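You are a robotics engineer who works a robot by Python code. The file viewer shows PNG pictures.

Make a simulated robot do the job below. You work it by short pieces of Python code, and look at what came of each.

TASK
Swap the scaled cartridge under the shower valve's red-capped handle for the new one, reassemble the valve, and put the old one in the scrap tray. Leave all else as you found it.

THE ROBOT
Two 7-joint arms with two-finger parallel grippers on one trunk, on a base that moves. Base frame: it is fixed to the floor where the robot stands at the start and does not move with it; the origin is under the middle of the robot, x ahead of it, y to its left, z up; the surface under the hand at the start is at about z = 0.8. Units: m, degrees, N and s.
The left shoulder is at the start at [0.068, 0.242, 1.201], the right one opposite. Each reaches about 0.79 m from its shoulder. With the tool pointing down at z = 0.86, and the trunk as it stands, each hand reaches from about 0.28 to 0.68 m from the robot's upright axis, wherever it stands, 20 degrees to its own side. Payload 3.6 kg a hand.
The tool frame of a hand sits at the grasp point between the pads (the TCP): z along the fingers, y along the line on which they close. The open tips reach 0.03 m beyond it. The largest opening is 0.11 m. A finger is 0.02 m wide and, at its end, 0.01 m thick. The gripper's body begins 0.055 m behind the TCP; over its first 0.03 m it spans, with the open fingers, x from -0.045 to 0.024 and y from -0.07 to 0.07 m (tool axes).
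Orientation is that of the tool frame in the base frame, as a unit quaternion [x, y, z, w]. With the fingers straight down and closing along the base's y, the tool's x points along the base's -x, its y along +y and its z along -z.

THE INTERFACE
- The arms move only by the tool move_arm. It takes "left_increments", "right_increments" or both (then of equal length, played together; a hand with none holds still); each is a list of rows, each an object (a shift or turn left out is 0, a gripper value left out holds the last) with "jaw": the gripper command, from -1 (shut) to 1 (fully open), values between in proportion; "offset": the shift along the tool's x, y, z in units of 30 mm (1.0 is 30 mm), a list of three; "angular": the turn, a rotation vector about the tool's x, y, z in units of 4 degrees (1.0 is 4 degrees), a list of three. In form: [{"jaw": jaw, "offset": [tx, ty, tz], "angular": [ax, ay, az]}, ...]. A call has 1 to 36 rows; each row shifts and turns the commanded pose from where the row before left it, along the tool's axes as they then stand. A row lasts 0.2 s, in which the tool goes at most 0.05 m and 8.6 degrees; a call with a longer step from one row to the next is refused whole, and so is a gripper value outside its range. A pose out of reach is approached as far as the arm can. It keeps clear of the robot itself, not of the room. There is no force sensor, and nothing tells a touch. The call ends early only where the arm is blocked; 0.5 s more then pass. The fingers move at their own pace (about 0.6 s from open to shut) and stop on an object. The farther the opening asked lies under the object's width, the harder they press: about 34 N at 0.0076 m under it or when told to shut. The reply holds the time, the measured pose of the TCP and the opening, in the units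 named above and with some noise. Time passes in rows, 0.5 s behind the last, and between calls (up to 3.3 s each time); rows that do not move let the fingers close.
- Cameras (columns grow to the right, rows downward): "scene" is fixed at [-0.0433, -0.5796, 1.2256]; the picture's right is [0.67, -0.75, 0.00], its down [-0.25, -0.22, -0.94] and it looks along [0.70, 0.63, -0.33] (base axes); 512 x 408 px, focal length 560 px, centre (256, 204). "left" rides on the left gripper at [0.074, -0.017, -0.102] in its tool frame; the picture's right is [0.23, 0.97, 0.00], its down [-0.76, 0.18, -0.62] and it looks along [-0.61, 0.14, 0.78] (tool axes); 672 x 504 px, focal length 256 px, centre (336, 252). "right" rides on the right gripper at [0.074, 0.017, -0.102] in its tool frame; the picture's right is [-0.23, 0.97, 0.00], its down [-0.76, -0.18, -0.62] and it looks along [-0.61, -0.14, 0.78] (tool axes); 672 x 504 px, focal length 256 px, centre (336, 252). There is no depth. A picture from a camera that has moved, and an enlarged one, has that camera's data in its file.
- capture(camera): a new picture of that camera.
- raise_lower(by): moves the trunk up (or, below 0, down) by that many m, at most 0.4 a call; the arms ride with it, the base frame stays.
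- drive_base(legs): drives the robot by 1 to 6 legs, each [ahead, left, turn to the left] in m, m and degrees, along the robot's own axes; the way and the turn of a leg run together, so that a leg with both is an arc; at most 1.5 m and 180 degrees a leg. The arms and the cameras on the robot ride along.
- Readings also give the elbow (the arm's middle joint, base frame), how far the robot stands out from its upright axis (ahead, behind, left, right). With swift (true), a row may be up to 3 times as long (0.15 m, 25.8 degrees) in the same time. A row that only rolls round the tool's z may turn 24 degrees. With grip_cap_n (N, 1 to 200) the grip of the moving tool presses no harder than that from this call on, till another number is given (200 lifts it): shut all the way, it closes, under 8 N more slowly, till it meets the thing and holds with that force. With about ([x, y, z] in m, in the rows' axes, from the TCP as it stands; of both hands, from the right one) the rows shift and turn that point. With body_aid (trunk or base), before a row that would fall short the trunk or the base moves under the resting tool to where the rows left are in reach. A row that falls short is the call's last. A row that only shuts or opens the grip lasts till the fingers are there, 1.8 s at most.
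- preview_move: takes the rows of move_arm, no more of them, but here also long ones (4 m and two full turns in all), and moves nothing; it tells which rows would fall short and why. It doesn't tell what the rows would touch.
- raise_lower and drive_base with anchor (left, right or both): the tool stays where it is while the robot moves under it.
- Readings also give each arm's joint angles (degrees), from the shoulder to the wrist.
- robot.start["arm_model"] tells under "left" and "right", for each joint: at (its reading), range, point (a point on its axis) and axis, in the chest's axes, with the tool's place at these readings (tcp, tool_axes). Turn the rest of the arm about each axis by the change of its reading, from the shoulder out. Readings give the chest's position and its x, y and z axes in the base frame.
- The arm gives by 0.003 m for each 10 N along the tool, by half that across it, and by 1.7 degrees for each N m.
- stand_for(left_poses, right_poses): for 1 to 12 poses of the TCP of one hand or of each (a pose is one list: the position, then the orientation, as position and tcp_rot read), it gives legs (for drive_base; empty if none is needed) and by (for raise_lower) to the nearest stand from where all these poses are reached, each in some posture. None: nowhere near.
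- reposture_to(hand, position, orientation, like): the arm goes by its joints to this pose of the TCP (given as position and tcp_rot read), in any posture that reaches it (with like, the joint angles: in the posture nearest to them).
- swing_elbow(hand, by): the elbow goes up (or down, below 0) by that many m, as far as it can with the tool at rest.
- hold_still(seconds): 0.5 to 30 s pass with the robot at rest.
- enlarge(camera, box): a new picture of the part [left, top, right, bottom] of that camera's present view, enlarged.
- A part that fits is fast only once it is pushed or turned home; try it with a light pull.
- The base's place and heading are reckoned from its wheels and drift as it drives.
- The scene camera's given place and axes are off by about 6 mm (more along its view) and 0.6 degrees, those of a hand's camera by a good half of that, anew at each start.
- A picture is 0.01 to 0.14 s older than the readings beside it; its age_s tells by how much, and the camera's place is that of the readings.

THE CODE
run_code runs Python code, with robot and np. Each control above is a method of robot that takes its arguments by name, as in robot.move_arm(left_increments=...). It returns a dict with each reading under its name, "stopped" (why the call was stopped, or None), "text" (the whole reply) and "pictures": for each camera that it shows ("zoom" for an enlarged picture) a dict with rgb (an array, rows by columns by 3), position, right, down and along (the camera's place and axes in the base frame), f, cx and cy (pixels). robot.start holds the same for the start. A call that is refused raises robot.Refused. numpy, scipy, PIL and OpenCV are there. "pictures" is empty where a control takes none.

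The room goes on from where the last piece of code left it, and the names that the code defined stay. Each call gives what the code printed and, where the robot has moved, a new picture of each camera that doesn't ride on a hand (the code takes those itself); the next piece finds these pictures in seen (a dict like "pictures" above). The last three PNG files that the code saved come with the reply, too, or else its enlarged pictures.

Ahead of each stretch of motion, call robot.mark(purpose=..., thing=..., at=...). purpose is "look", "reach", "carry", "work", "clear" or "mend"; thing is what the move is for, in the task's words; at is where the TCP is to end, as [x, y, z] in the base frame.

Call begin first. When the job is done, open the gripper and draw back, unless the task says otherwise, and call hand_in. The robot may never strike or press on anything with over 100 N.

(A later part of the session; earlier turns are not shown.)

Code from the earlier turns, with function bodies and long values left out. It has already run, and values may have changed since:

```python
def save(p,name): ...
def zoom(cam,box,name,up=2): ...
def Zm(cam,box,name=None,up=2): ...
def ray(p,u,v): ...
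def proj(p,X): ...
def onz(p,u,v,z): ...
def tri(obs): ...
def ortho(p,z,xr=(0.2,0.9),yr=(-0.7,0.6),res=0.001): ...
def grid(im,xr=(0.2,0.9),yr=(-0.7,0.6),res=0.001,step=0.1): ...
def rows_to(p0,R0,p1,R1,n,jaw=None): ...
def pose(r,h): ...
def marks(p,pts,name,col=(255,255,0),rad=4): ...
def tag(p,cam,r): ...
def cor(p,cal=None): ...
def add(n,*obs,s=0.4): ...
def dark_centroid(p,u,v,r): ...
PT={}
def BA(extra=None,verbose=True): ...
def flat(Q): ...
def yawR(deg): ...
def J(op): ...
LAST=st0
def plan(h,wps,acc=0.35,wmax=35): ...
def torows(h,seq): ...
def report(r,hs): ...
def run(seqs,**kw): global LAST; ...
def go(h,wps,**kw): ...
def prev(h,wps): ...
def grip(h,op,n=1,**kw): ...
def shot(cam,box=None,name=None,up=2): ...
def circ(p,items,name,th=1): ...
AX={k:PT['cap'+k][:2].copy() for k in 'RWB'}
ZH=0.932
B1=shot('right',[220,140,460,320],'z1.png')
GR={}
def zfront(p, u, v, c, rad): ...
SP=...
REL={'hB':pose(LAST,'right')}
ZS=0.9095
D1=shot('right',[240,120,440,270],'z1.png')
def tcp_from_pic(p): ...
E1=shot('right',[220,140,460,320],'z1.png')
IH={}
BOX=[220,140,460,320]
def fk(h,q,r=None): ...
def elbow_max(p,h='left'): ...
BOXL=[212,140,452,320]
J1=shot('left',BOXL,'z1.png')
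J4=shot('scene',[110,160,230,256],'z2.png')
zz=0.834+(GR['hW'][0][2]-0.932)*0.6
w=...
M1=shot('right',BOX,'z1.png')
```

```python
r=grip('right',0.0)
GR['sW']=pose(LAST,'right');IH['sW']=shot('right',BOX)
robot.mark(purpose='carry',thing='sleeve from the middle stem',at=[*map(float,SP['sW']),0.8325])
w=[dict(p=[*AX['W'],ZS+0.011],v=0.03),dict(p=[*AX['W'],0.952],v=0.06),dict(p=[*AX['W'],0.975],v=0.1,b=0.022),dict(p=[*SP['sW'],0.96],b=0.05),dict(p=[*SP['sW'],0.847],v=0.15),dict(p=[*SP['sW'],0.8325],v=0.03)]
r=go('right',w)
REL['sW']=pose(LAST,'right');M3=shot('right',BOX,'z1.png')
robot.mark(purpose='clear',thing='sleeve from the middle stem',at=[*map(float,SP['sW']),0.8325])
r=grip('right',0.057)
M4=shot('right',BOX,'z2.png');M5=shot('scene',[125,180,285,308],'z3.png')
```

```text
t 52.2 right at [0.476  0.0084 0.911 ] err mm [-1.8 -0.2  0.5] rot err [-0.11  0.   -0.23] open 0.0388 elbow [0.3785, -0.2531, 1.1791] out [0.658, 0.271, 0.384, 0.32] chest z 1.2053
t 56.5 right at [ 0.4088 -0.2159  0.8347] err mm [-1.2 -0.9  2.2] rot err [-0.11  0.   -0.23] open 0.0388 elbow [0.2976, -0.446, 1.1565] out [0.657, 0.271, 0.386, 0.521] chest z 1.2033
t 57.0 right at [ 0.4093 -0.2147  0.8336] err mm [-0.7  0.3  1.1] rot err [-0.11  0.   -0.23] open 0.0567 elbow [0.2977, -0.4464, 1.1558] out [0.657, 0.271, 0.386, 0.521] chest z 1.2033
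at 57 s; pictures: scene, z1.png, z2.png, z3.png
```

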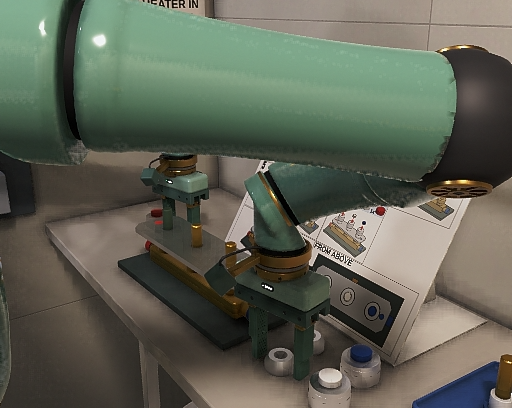

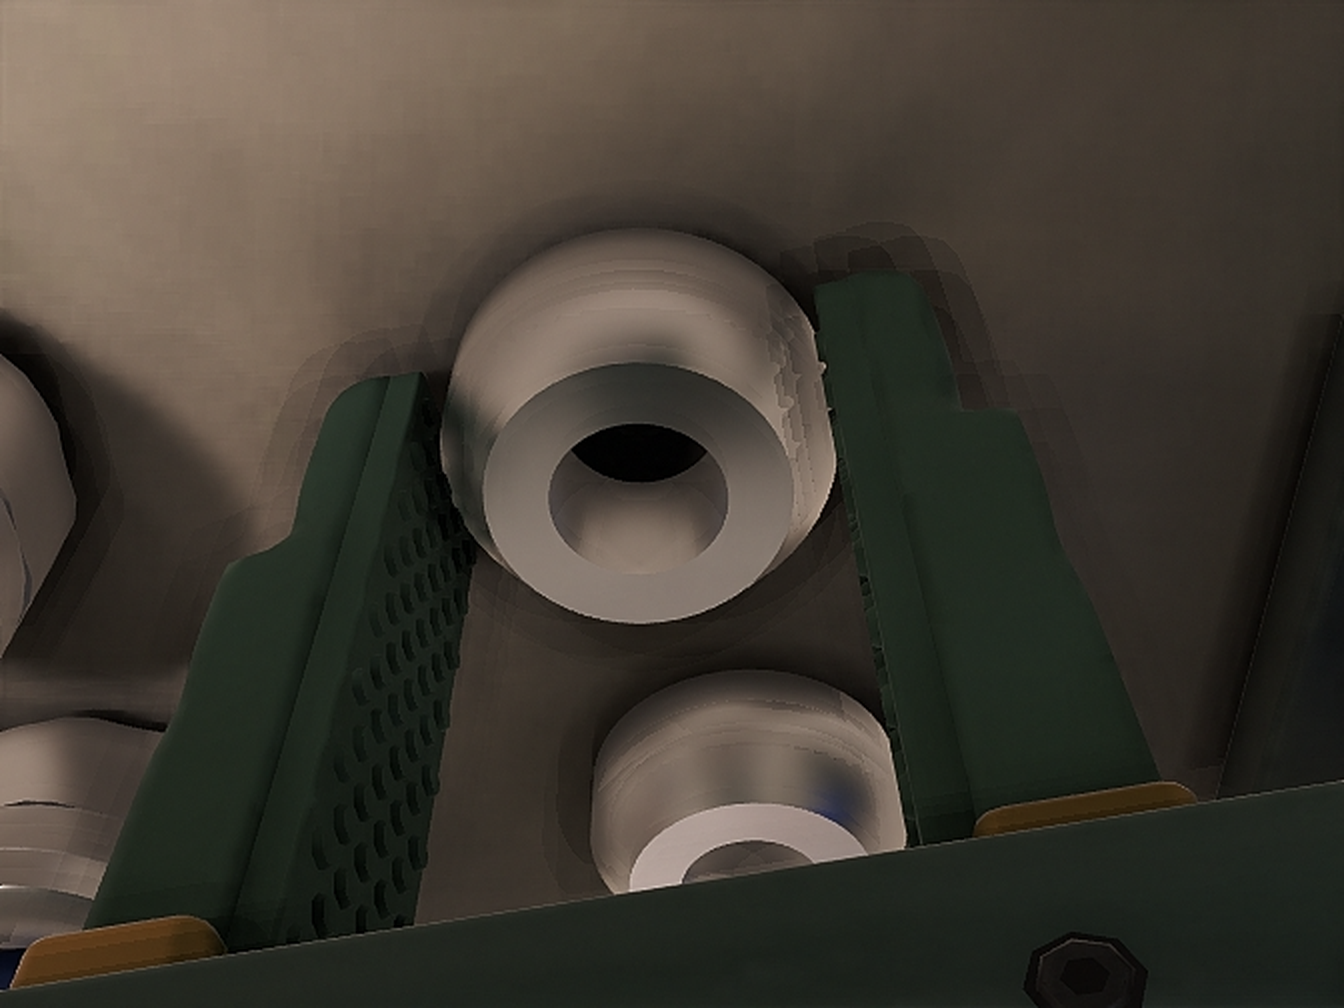

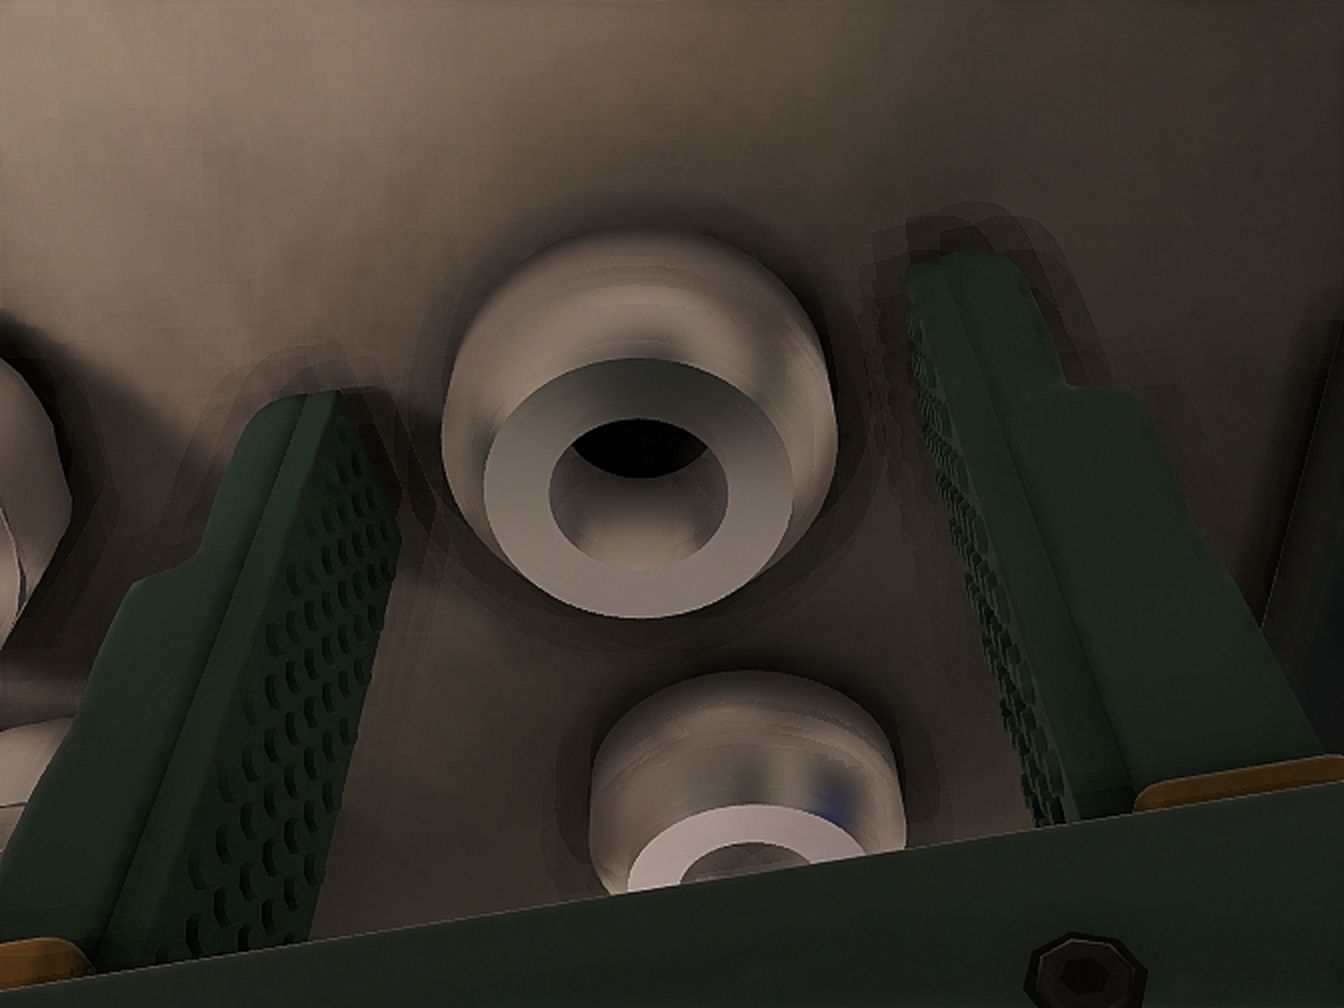

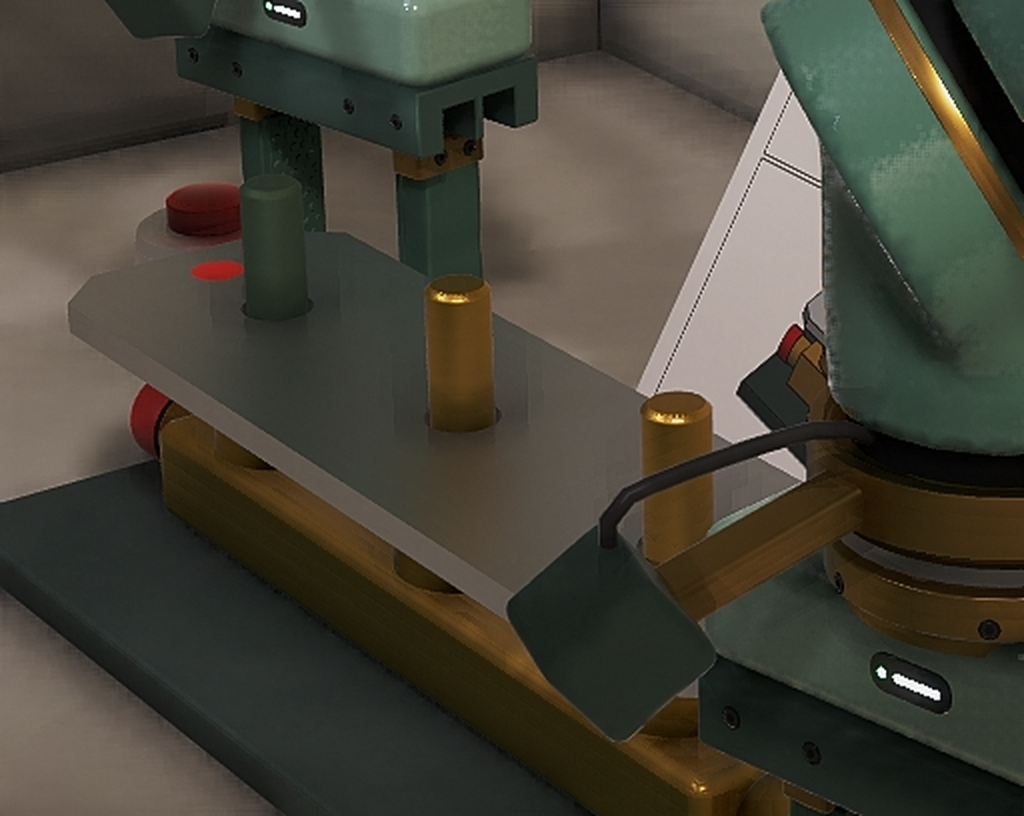

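```python
u=AX['R']-AX['B'];YV=-np.degrees(np.arctan2(u[0],u[1]));print(YV,np.linalg.norm(u))
for a,b in(('p3','p1'),('p3','p6'),('p4','p5')): d=PT[b]-PT[a];print(a,b,np.degrees(np.arctan2(d[1],d[0])),np.linalg.norm(d))
RP=yawR(YV-90);ZP=0.889
w=[dict(p=[*SP['sR'],0.872],v=0.12),dict(p=[*SP['sR'],0.955],v=0.17,b=0.05,R=yawR(-20),op=0.07),dict(p=[*AX['W'],0.985],v=0.15,R=RP,op=0.11,b=0.02),dict(p=[*AX['W'],0.95],v=0.08)]
seq=plan('left',w,wmax=38);print(len(seq),min(elbow_max(s[0]) for s in seq))
print(robot.preview_move(left_increments=torows('left',seq))['text'])
robot.mark(purpose='reach',thing='cover plate',at=[*map(float,AX['W']),ZP])
r=run({'left':seq})
print(r['text'])
N1=shot('left',None,'z1.png');N2=shot('left',BOXL,'z2.png');N3=shot('scene',[125,150,285,278],'z3.png')
```

```text
-9.972125737508708 0.179720278714245
p3 p1 79.77819585077776 0.2529843081527673
p3 p6 -10.195665070223793 0.08462571686858046
p4 p5 -10.839167903978787 0.05732907253944114
19 0.0636516200209953
every row is in reach
t 61.2 left at [0.4778 0.0098 0.9495] err mm [-0.   1.2 -0.5] rot err [ 0.09  0.07 -0.01] open 0.1088 elbow [0.3502, 0.26, 1.0688] out [0.548, 0.271, 0.327, 0.52] chest z 1.2031
time_s: 61.2
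left_position: [0.4778, 0.0098, 0.9495]
left_tcp_rot: [0.766, 0.643, 0.0, -0.001]
left_opening: 0.1088
left_joint angles: [70.2, 7.9, -64.7, 87.1, 112.3, -137.3, 20.4]
left_elbow: [0.3502, 0.26, 1.0688]
right_position: [0.4094, -0.2147, 0.8337]
right_tcp_rot: [0.002, 1.0, -0.001, 0.0]
right_opening: 0.0567
right_joint angles: [89.6, 45.9, -114.6, 111.6, -129.1, 76.1, -130.2]
right_elbow: [0.3008, -0.4478, 1.1557]
left joints allow a turn about the tool's z of: [200.0, -200.0]
trunk travel left (down, up): [-0.316, 0.447]
robot x, y, heading: [0.0012, -0.0024, 0.2]
stands out: [0.548, 0.271, 0.327, 0.52]
chest position: [0.0481, -0.0011, 1.2031]
chest axes: [[0.9911, 0.0, -0.1331], [0.0, 1.0, 0.0002], [0.1331, -0.0002, 0.9911]]
at 61 s; pictures: scene, z1.png, z2.png, z3.png
```

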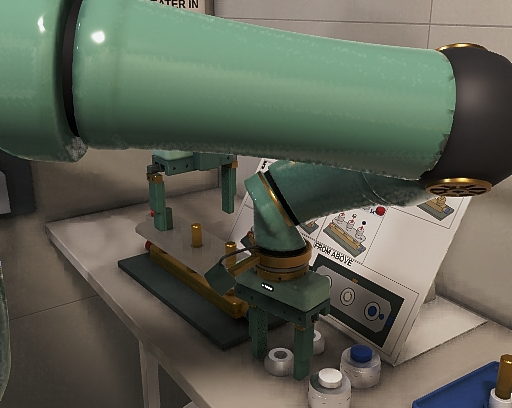

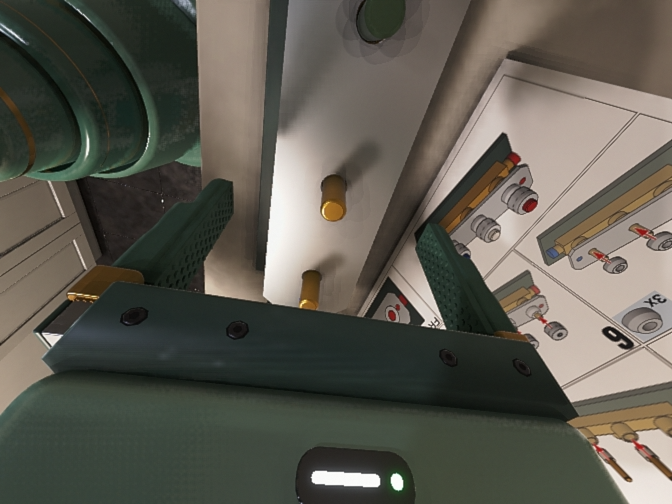

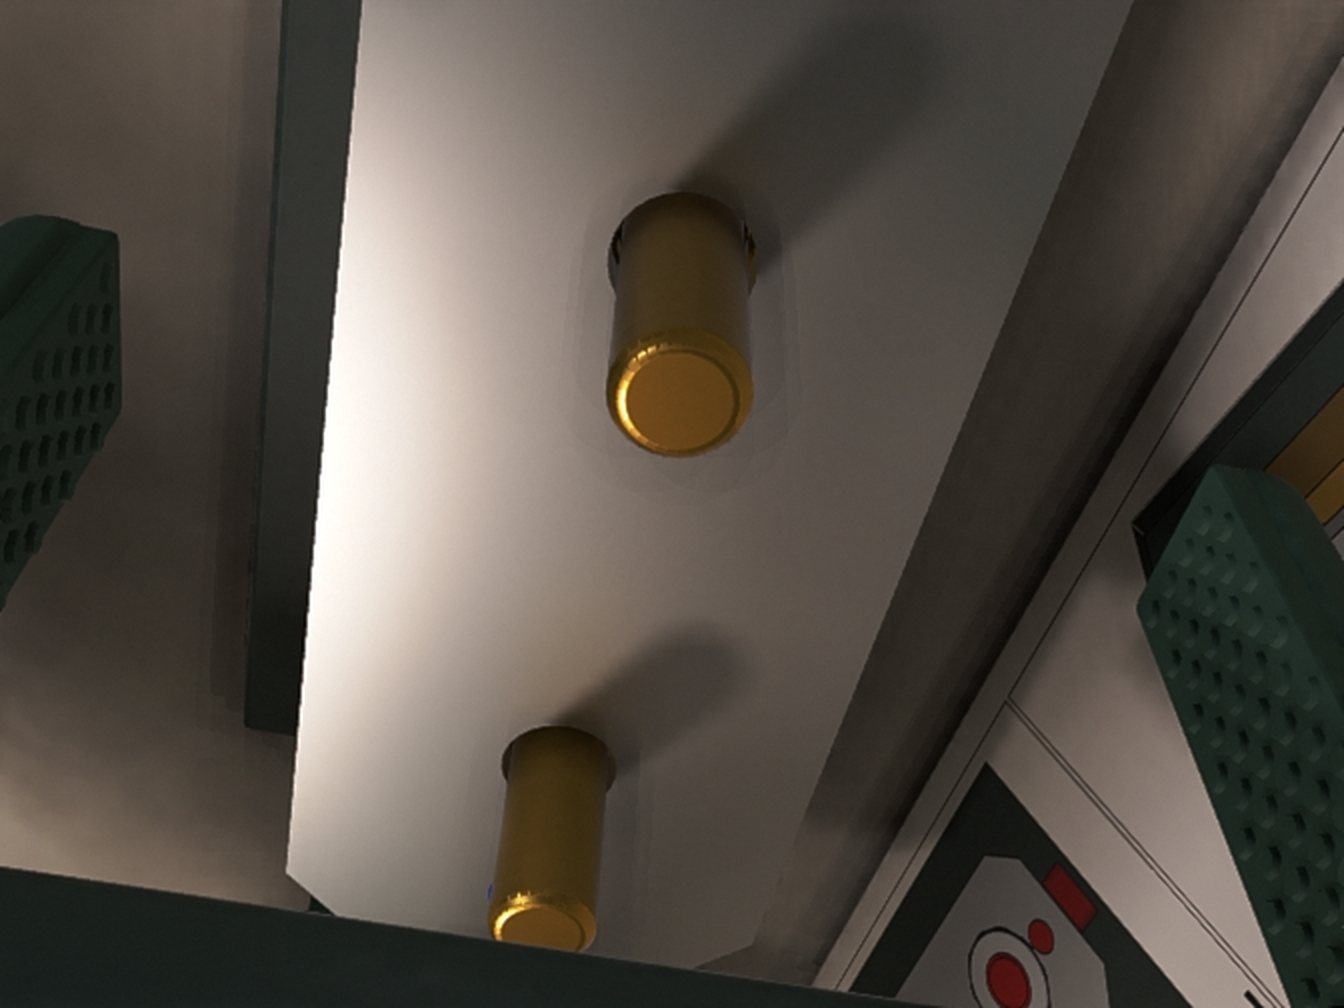

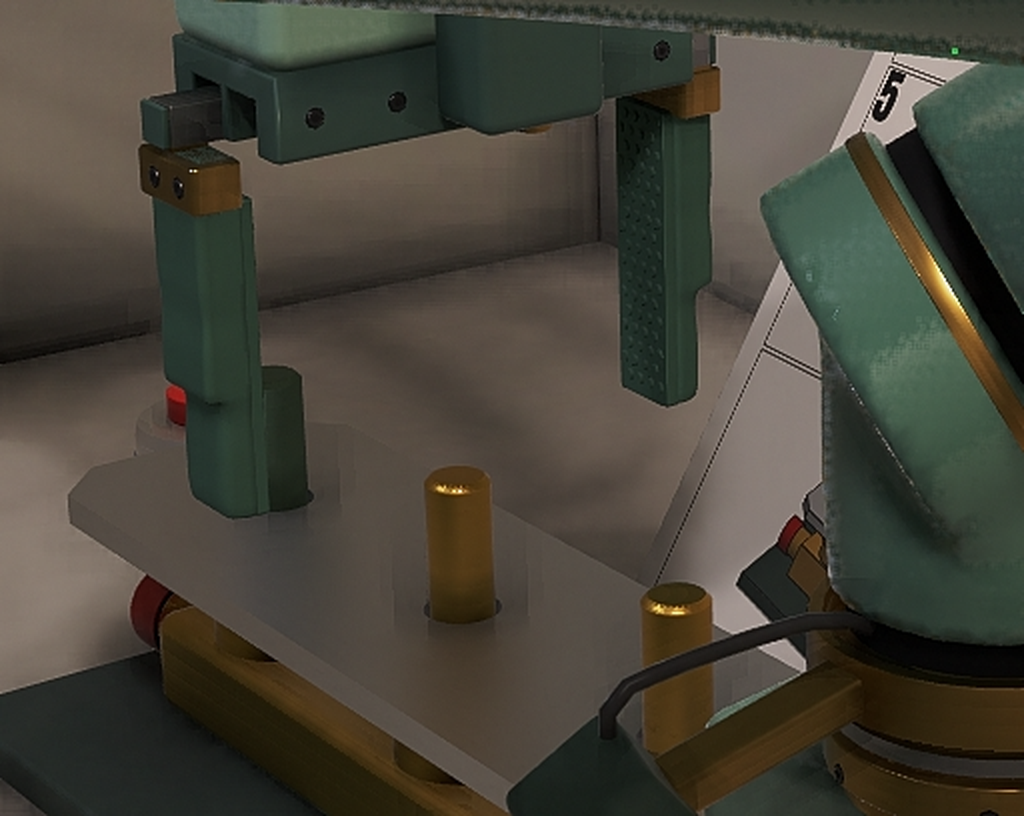

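```python
def intool(p,X):
    tp,tR=tcp_from_pic(p);return tR.inv().apply(X-tp)
q=cor(N2)
E=[onz(q,u_,v_,0.8775) for u_,v_ in [(362,0),(287,872),(1135,0),(822,772)]]
for e in E: print(e,intool(N2,e))
for a,b in((0,1),(2,3)): d=E[a]-E[b];print(np.degrees(np.arctan2(d[1],d[0]))-90)
print('stem W',tri([(cor(N2),681,400),(cor(M1),647,600),(cor(N3),458,478)]))
print('stem B',tri([(cor(N2),543,932),(cor(E1),642,613),(cor(D1),629,630),(cor(N3),676,594)]))
print('stem R',tri([(cor(J1),681,642),(cor(J4),489,413)]))
print(tcp_from_pic(N2)[0])
```

```text
[0.4428 0.0384 0.8775] [ 0.0226 -0.0413  0.0716]
[ 0.417  -0.1065  0.8775] [-0.1247 -0.0414  0.071 ]
[0.5291 0.0432 0.8775] [0.0422 0.043  0.0713]
[ 0.5072 -0.0774  0.8775] [-0.0803  0.0423  0.0709]
-10.080150169583959
-10.335589384079
stem W (array([0.4794, 0.0087, 0.9107]), [1.0, 0.5, 0.7])
stem B (array([ 0.4636, -0.0797,  0.9108]), [1.0, 0.4, 1.1, 0.7])
stem R (array([0.4956, 0.0986, 0.9114]), [0.0, 0.0])
[0.4797 0.0087 0.9489]
at 61 s; pictures: none, as the robot has not moved
```

```python
RP=yawR(-100.12);PC=np.array([0.4785,0.0085])
r=go('left',[dict(p=[*PC,ZP],R=RP,op=0.102,v=0.07)])
N4=shot('left',None)
r=grip('left',0.0)
GR['pl']=pose(LAST,'left');IH['pl']=shot('left',BOXL,'z1.png');IH['plF']=shot('left',None);N5=shot('scene',[125,180,285,308])
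robot.mark(purpose='work',thing='cover plate',at=[*map(float,PC),ZP+0.008])
r=go('left',[dict(p=[*PC,ZP+0.008],v=0.02)])
N6=shot('left',BOXL,'z2.png');N7=shot('scene',[125,180,285,308],'z3.png')
```

```text
t 62.8 left at [0.4769 0.0083 0.8889] err mm [-1.6 -0.2 -0.1] rot err [0.19 0.31 0.14] open 0.1026 elbow [0.3261, 0.248, 1.0266] out [0.545, 0.271, 0.32, 0.52] chest z 1.2026
t 63.7 left at [0.4783 0.0089 0.8885] err mm [-0.2  0.4 -0.5] rot err [-0.06  0.25  0.14] open 0.0838 elbow [0.3276, 0.2507, 1.0265] out [0.538, 0.271, 0.32, 0.52] chest z 1.2026
t 64.7 left at [0.477  0.0083 0.8982] err mm [-1.5 -0.2  1.2] rot err [-0.15  0.18  0.14] open 0.0838 elbow [0.3298, 0.2517, 1.033] out [0.537, 0.271, 0.322, 0.52] chest z 1.2026
at 65 s; pictures: scene, z1.png, z2.png, z3.png
```

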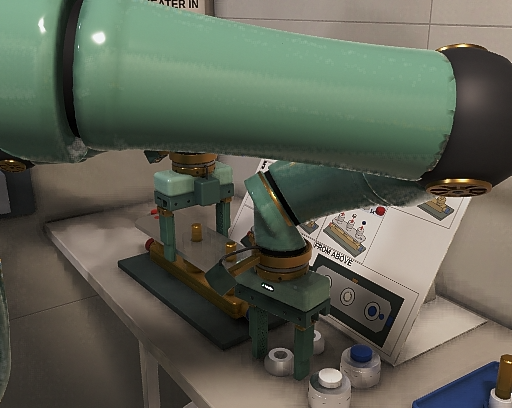

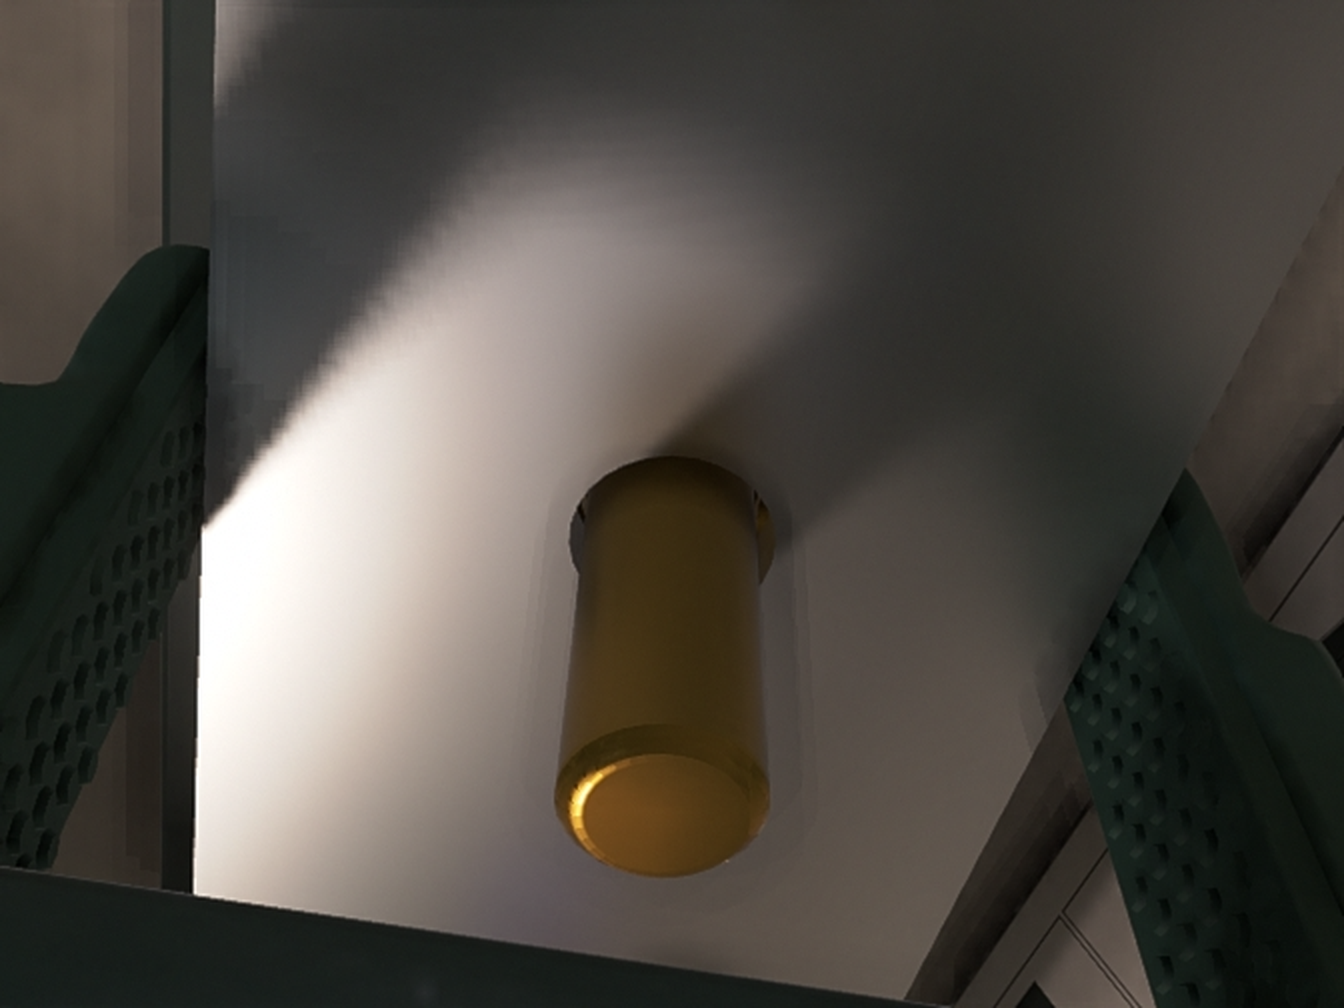

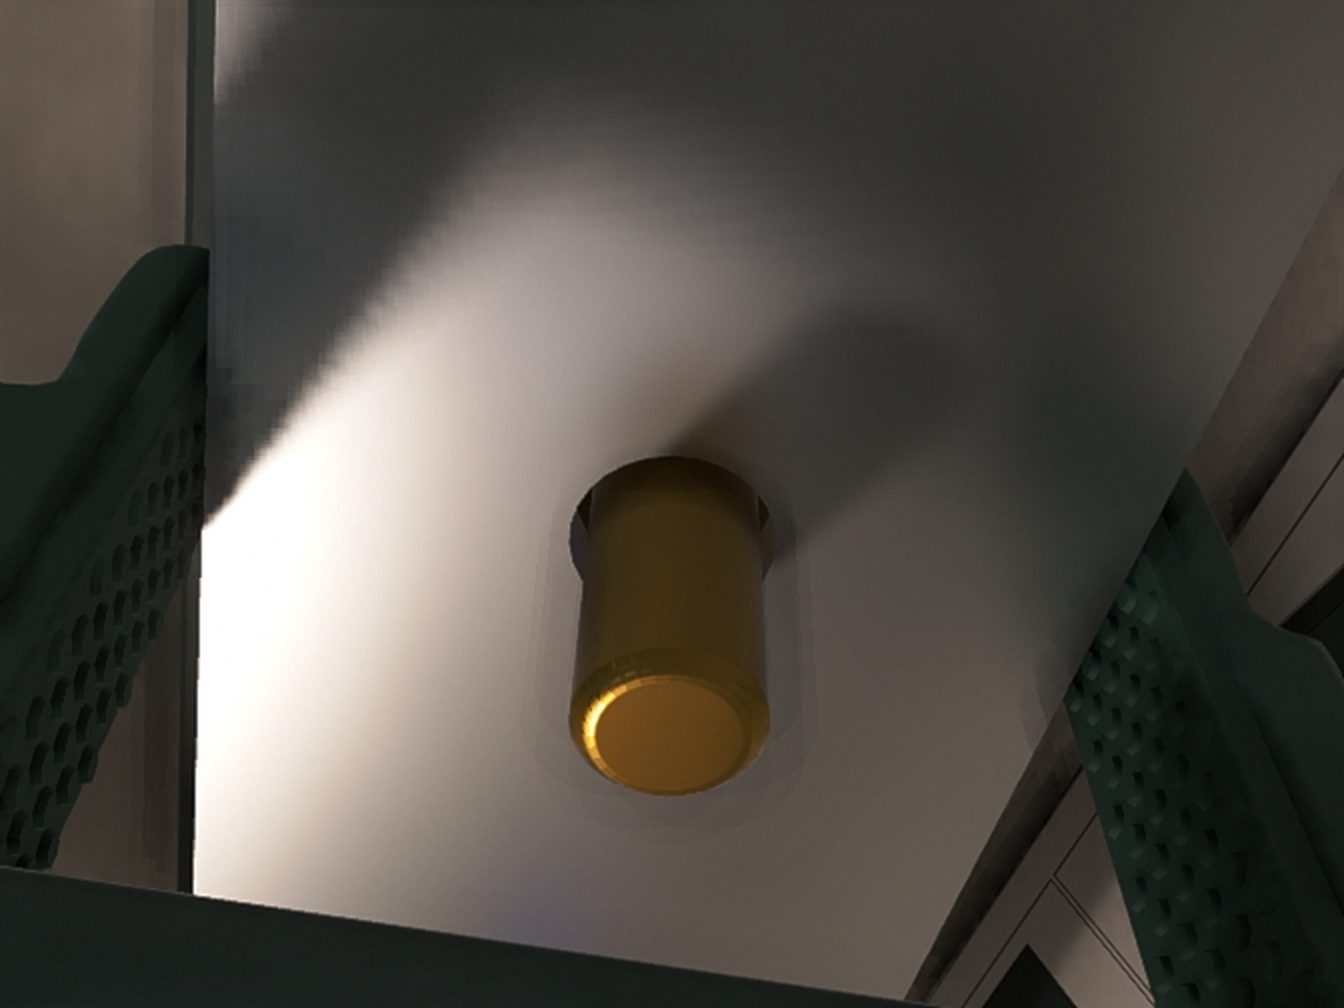

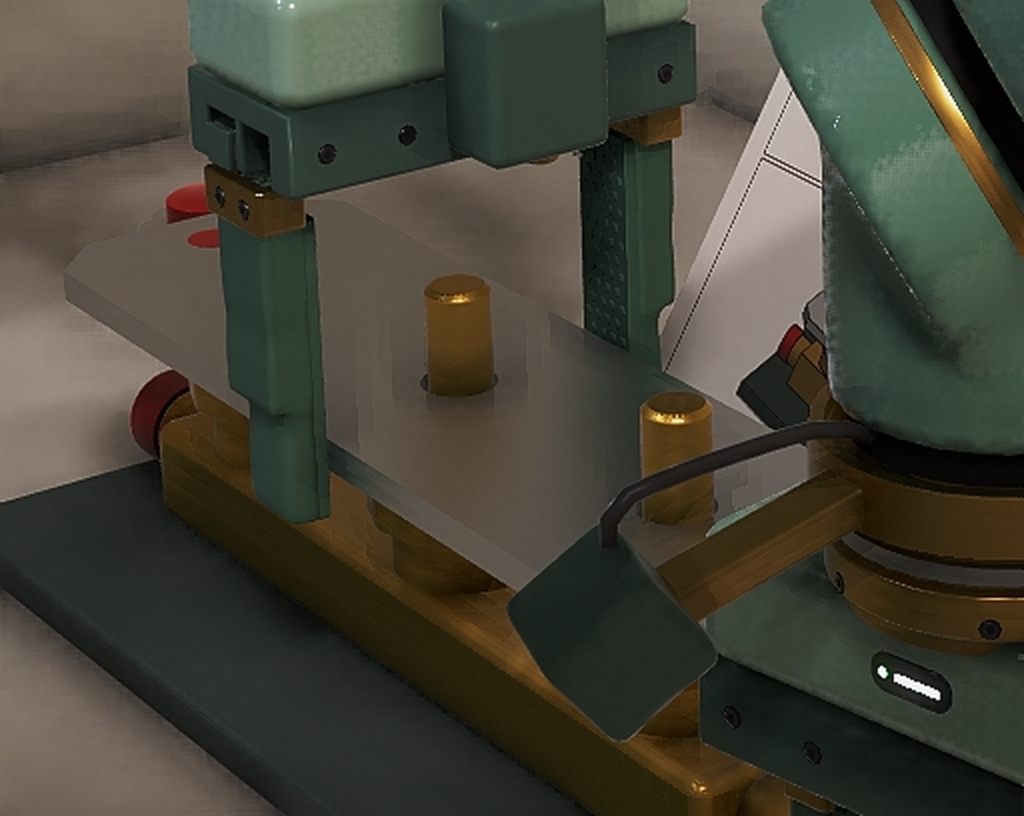

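```python
HP=np.array([0.60,0.27,0.925]);RH=yawR(-180)
w=[dict(p=[*PC,0.94],v=0.05),dict(p=[*PC,0.962],v=0.08,b=0.018),dict(p=[0.51,0.09,0.966],v=0.13,R=yawR(-112),b=0.035),dict(p=[0.575,0.20,0.962],v=0.13,R=yawR(-155),b=0.04),dict(p=HP,v=0.12,R=RH)]
seq=plan('left',w,wmax=32,acc=0.3)
corn=np.array([[sx*a,sy*b,0.02] for sx in(-1,1) for sy in(-1,1) for a,b in((0.14,0.029),(0.127,0.0425))])
for s in seq[::2]:
    C_=s[0]+s[1].apply(corn)
    print(s[0],round(elbow_max(s[0]),3),'wall',round(0.555-(C_@[0.213,0.977,0]).max(),3),'ymin',C_[:,1].min().round(3),'xmax at y<0.1',C_[C_[:,1]<0.1][:,0].max().round(3) if (C_[:,1]<0.1).any() else None)
print(len(seq),robot.preview_move(left_increments=torows('left',seq))['text'])
robot.mark(purpose='carry',thing='cover plate',at=[float(x) for x in HP])
r=run({'left':seq})
O1=shot('left',None,'z1.png');O2=shot('scene',[125,180,285,308],'z2.png');O3=shot('left',BOXL,'z3.png')
```

```text
[0.4785 0.0085 0.9024] 0.134 wall 0.304 ymin -0.134 xmax at y<0.1 0.498
[0.4785 0.0085 0.9215] 0.131 wall 0.304 ymin -0.134 xmax at y<0.1 0.498
[0.4785 0.0085 0.9406] 0.129 wall 0.304 ymin -0.134 xmax at y<0.1 0.498
[0.4848 0.0247 0.9628] 0.115 wall 0.288 ymin -0.118 xmax at y<0.1 0.499
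[0.5028 0.0708 0.9649] 0.084 wall 0.236 ymin -0.071 xmax at y<0.1 0.501
[0.5211 0.1083 0.9652] 0.063 wall 0.196 ymin -0.028 xmax at y<0.1 0.496
[0.5394 0.1397 0.9642] 0.051 wall 0.167 ymin 0.016 xmax at y<0.1 0.487
[0.5578 0.171  0.963 ] 0.042 wall 0.145 ymin 0.061 xmax at y<0.1 0.481
[0.574  0.2022 0.9572] 0.036 wall 0.126 ymin 0.111 xmax at y<0.1 None
[0.5881 0.2366 0.9427] 0.03 wall 0.108 ymin 0.169 xmax at y<0.1 None
[0.5985 0.2659 0.9272] 0.028 wall 0.096 ymin 0.22 xmax at y<0.1 None
22 every row is in reach
t 69.6 left at [0.6014 0.2648 0.9272] err mm [ 1.4 -5.2  2.2] rot err [ 0.46 -0.11 -0.46] open 0.0838 elbow [0.3254, 0.3434, 1.0558] out [0.702, 0.271, 0.414, 0.524] chest z 1.2017
at 70 s; pictures: scene, z1.png, z2.png, z3.png
```

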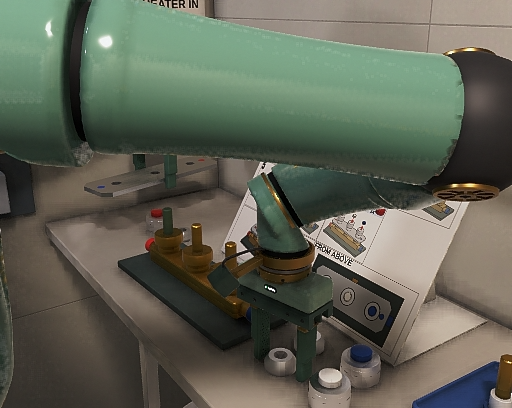

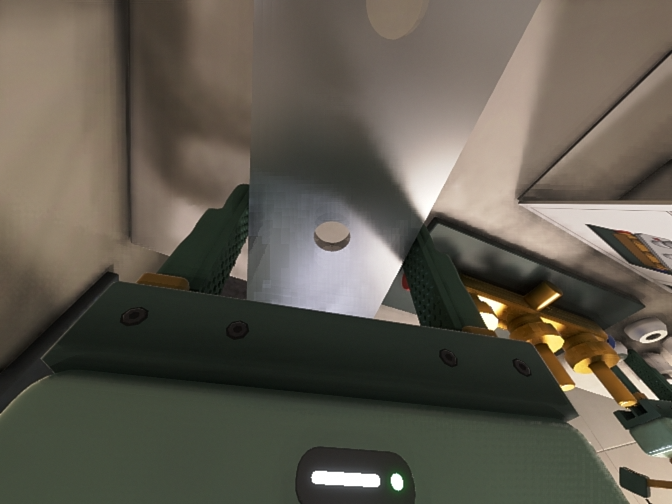

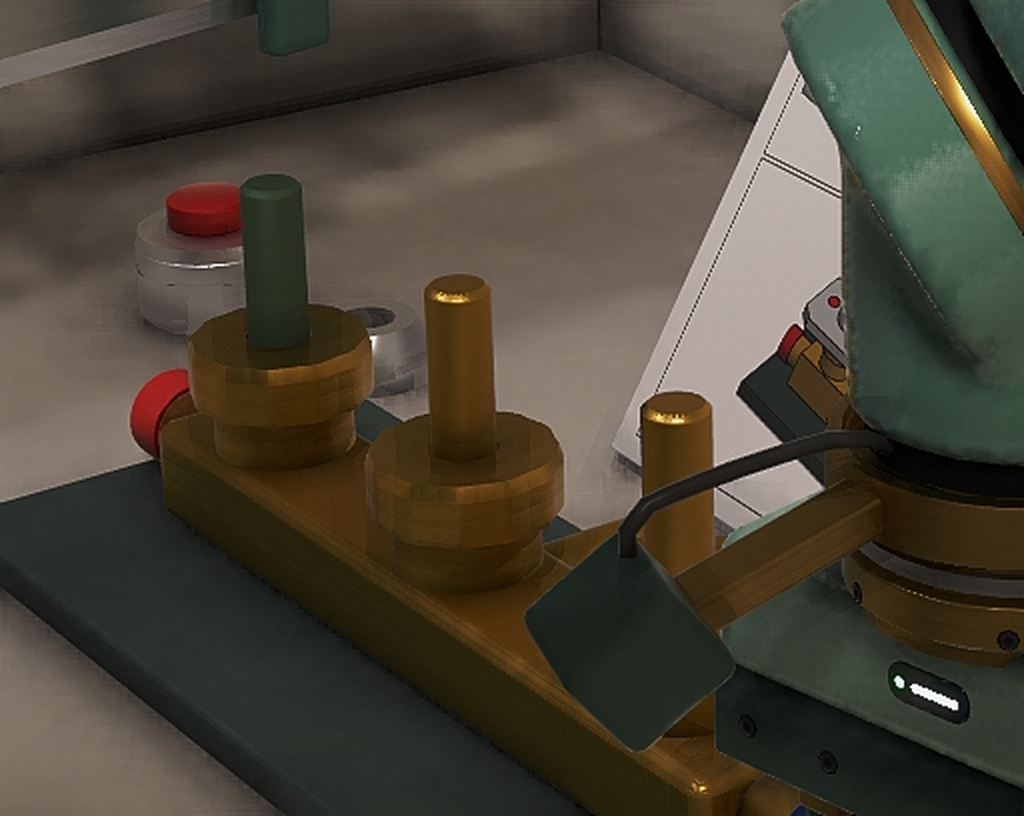

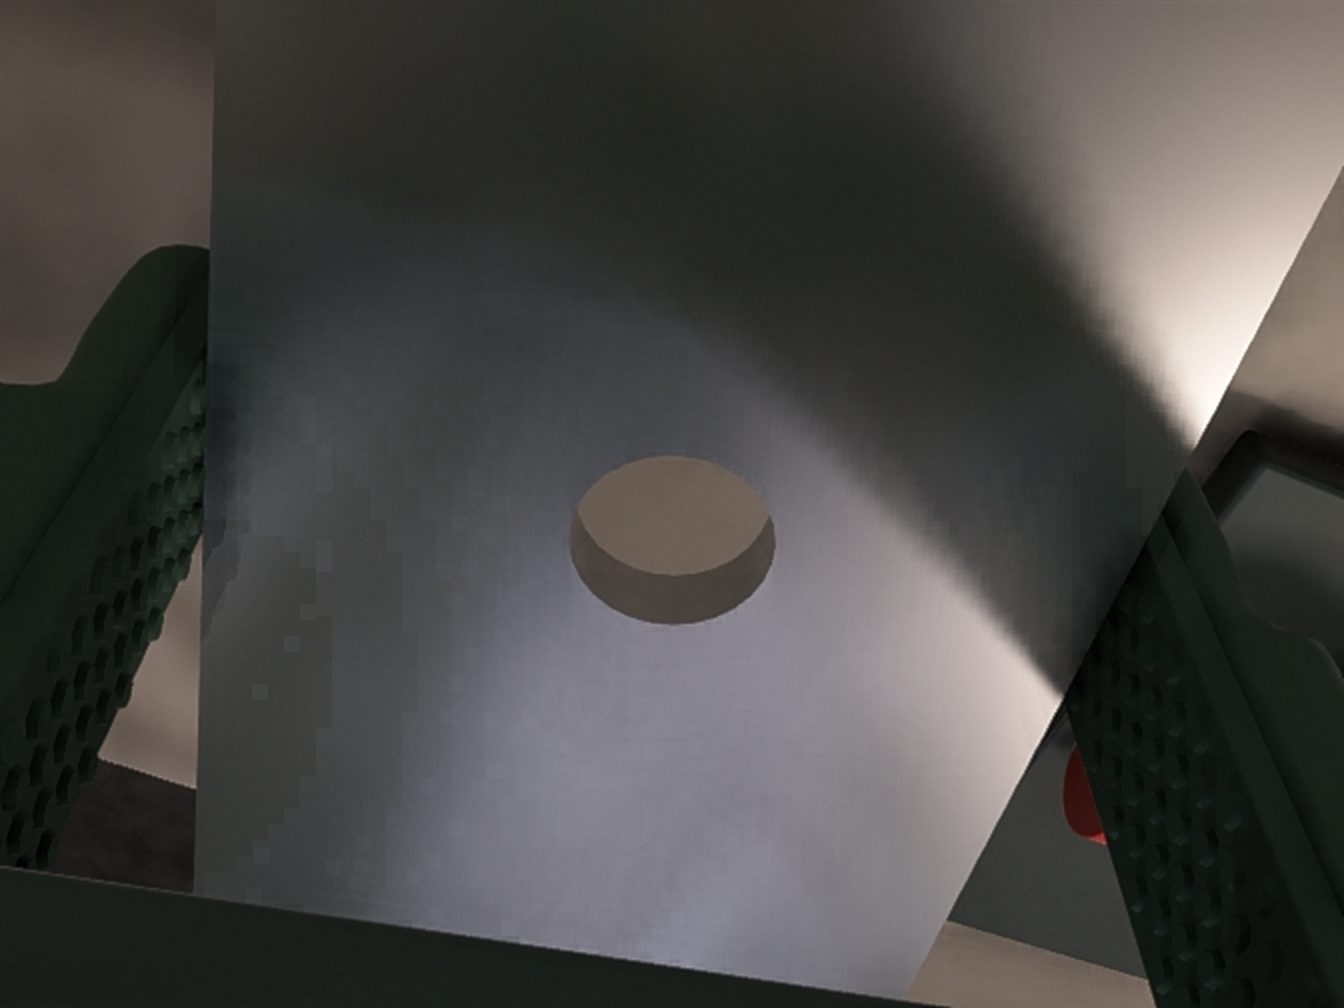

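```python
print(LAST['text'])
O4=shot('scene',[140,195,220,259],'z1.png');O5=shot('left',[440,260,672,434],'z2.png')
AXR=np.array([0.4945,0.0975])
q=cor(O2);d=(np.r_[AXR,0.86]-q['position'])@q['along'];print('dia',(373-189)*d/q['f'],'boss',(356-214)*d/q['f'])
print('nut top',zfront(O2,281,371,AXR,.0225),'bottom',zfront(O2,283,427,AXR,.023),'boss bottom',zfront(O2,285,469,AXR,.018))
```

```text
time_s: 69.6
left_position: [0.6014, 0.2648, 0.9272]
left_tcp_rot: [1.0, -0.004, 0.001, -0.004]
left_opening: 0.0838
left_joint angles: [63.7, 21.9, -34.7, 64.9, 92.9, -135.7, -110.1]
left_elbow: [0.3254, 0.3434, 1.0558]
right_position: [0.4095, -0.2177, 0.8333]
right_tcp_rot: [0.003, 1.0, 0.0, -0.002]
right_opening: 0.0567
right_joint angles: [89.8, 46.0, -114.6, 111.9, -129.1, 76.2, -130.2]
right_elbow: [0.3, -0.4475, 1.1556]
left joints allow a turn about the tool's z of: [60.0, -280.0]
trunk travel left (down, up): [-0.316, 0.447]
robot x, y, heading: [0.0012, -0.0026, 0.2]
stands out: [0.702, 0.271, 0.414, 0.524]
chest position: [0.0498, -0.0045, 1.2017]
chest axes: [[0.9908, -0.0001, -0.1352], [0.0006, 1.0, 0.0038], [0.1352, -0.0038, 0.9908]]
dia 0.048561035325180656 boss 0.03747645117486768
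nut top 0.868352482435791 bottom 0.8528737243934266 boss bottom 0.8387204734567291
at 70 s; pictures: z1.png, z2.png
```

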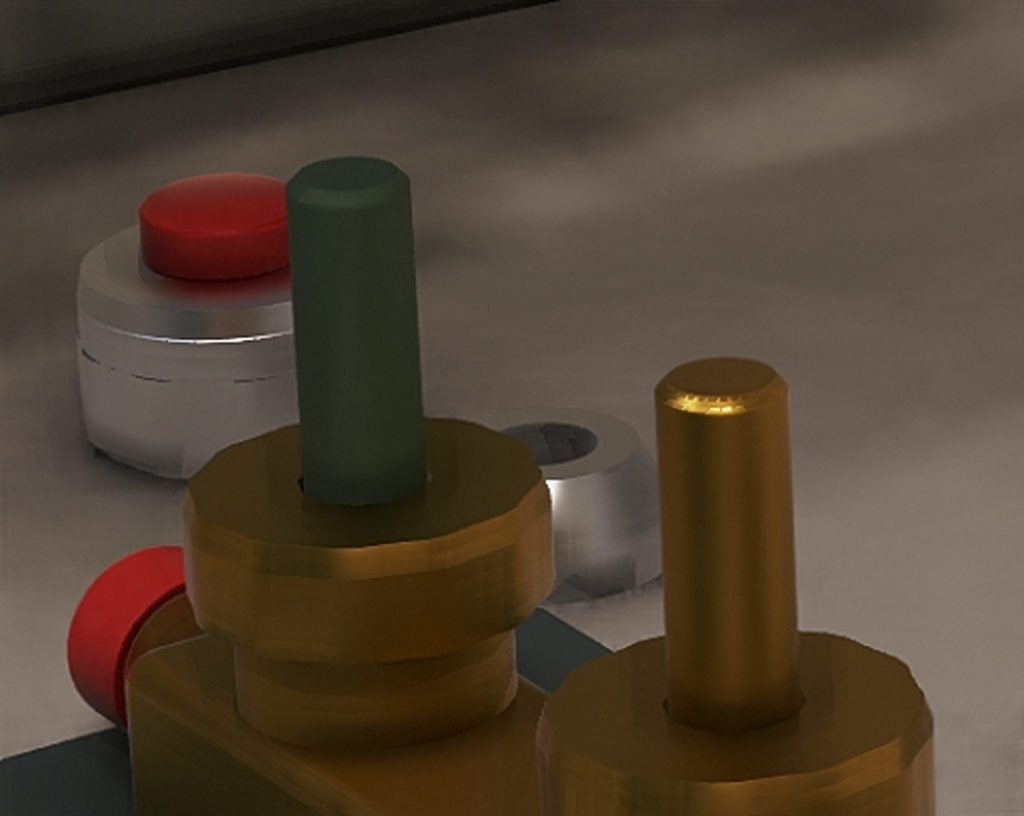

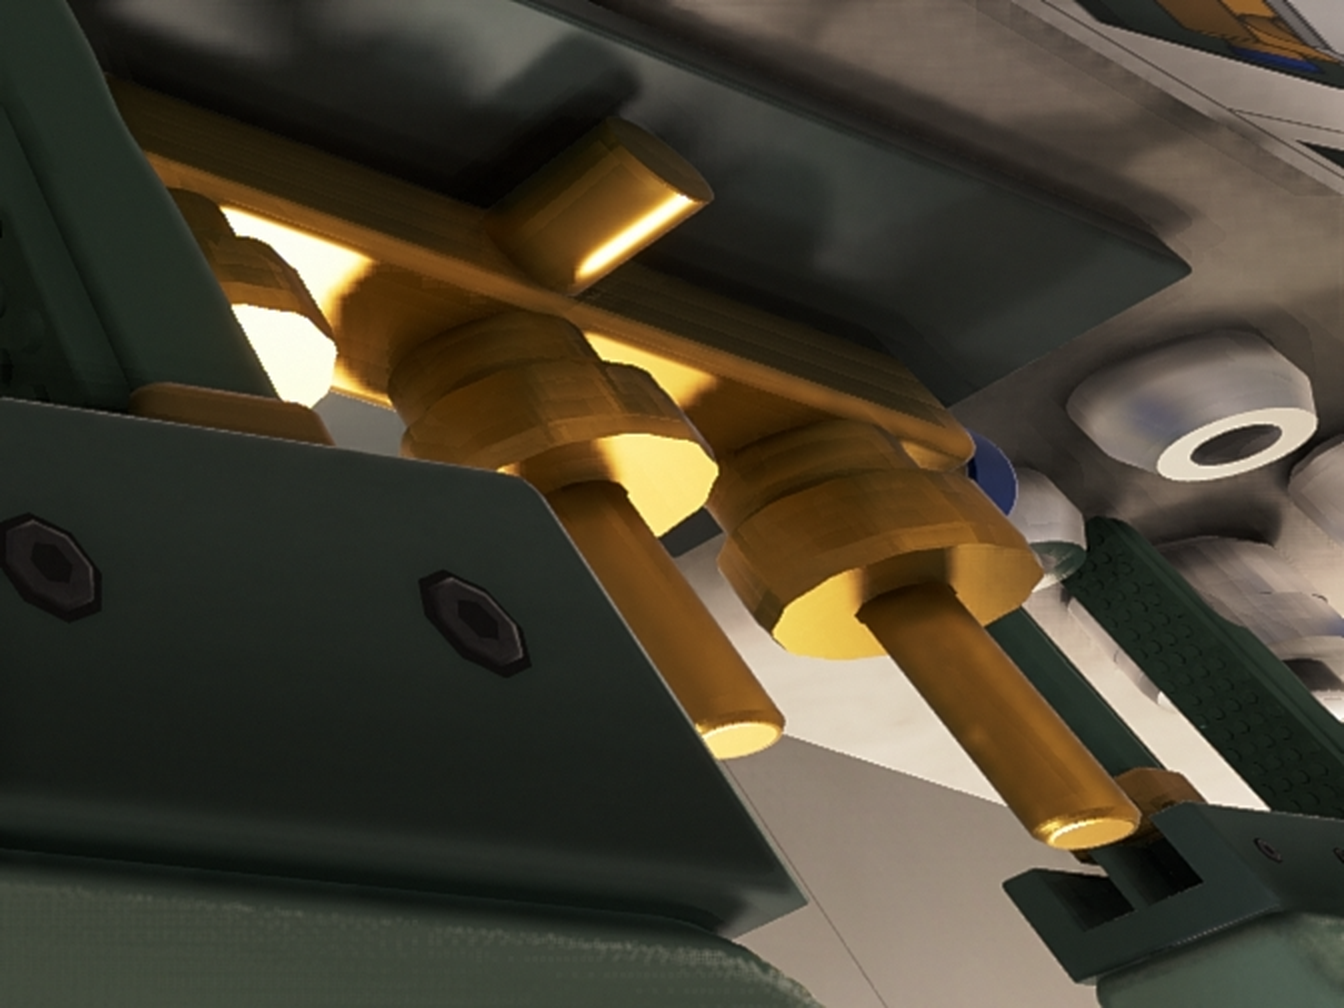

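```python
ZN=0.8855
w=[dict(p=[*SP['sW'],0.87],v=0.15),dict(p=[*SP['sW'],0.965],b=0.07,op=0.06),dict(p=[*AXR,0.975],op=0.066,b=0.025),dict(p=[*AXR,0.925],v=0.08)]
prev('right',w)
robot.mark(purpose='reach',thing='nut on the scaled cartridge',at=[*map(float,AXR),ZN])
r=go('right',w)
print(r['text'])
Q1=shot('right',BOX,'z1.png');Q2=shot('scene',[110,170,230,266],'z2.png')
```

```text
every row is in reach
t 74.1 right at [0.4925 0.0976 0.9258] err mm [-2.   0.1  0.8] rot err [0.11 0.23 0.11] open 0.0659 elbow [0.3672, -0.1527, 1.1801] out [0.701, 0.271, 0.414, 0.309] chest z 1.2018
time_s: 74.1
left_position: [0.6013, 0.2633, 0.9267]
left_tcp_rot: [1.0, -0.003, 0.001, -0.004]
left_opening: 0.0838
left_joint angles: [63.7, 21.9, -34.8, 64.9, 92.9, -135.7, -109.9]
left_elbow: [0.3284, 0.3408, 1.0528]
right_position: [0.4925, 0.0976, 0.9258]
right_tcp_rot: [-0.001, 1.0, 0.001, -0.002]
right_opening: 0.0659
right_joint angles: [95.5, -11.6, -105.1, 58.5, -110.9, 91.2, -137.7]
right_elbow: [0.3672, -0.1527, 1.1801]
right joints allow a turn about the tool's z of: [330.0, -30.0]
trunk travel left (down, up): [-0.316, 0.447]
robot x, y, heading: [0.0012, -0.0024, 0.2]
stands out: [0.701, 0.271, 0.414, 0.309]
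chest position: [0.0494, -0.0042, 1.2018]
chest axes: [[0.9909, 0.0003, -0.1349], [0.0002, 1.0, 0.0037], [0.1349, -0.0037, 0.9909]]
at 74 s; pictures: scene, z1.png, z2.png
```

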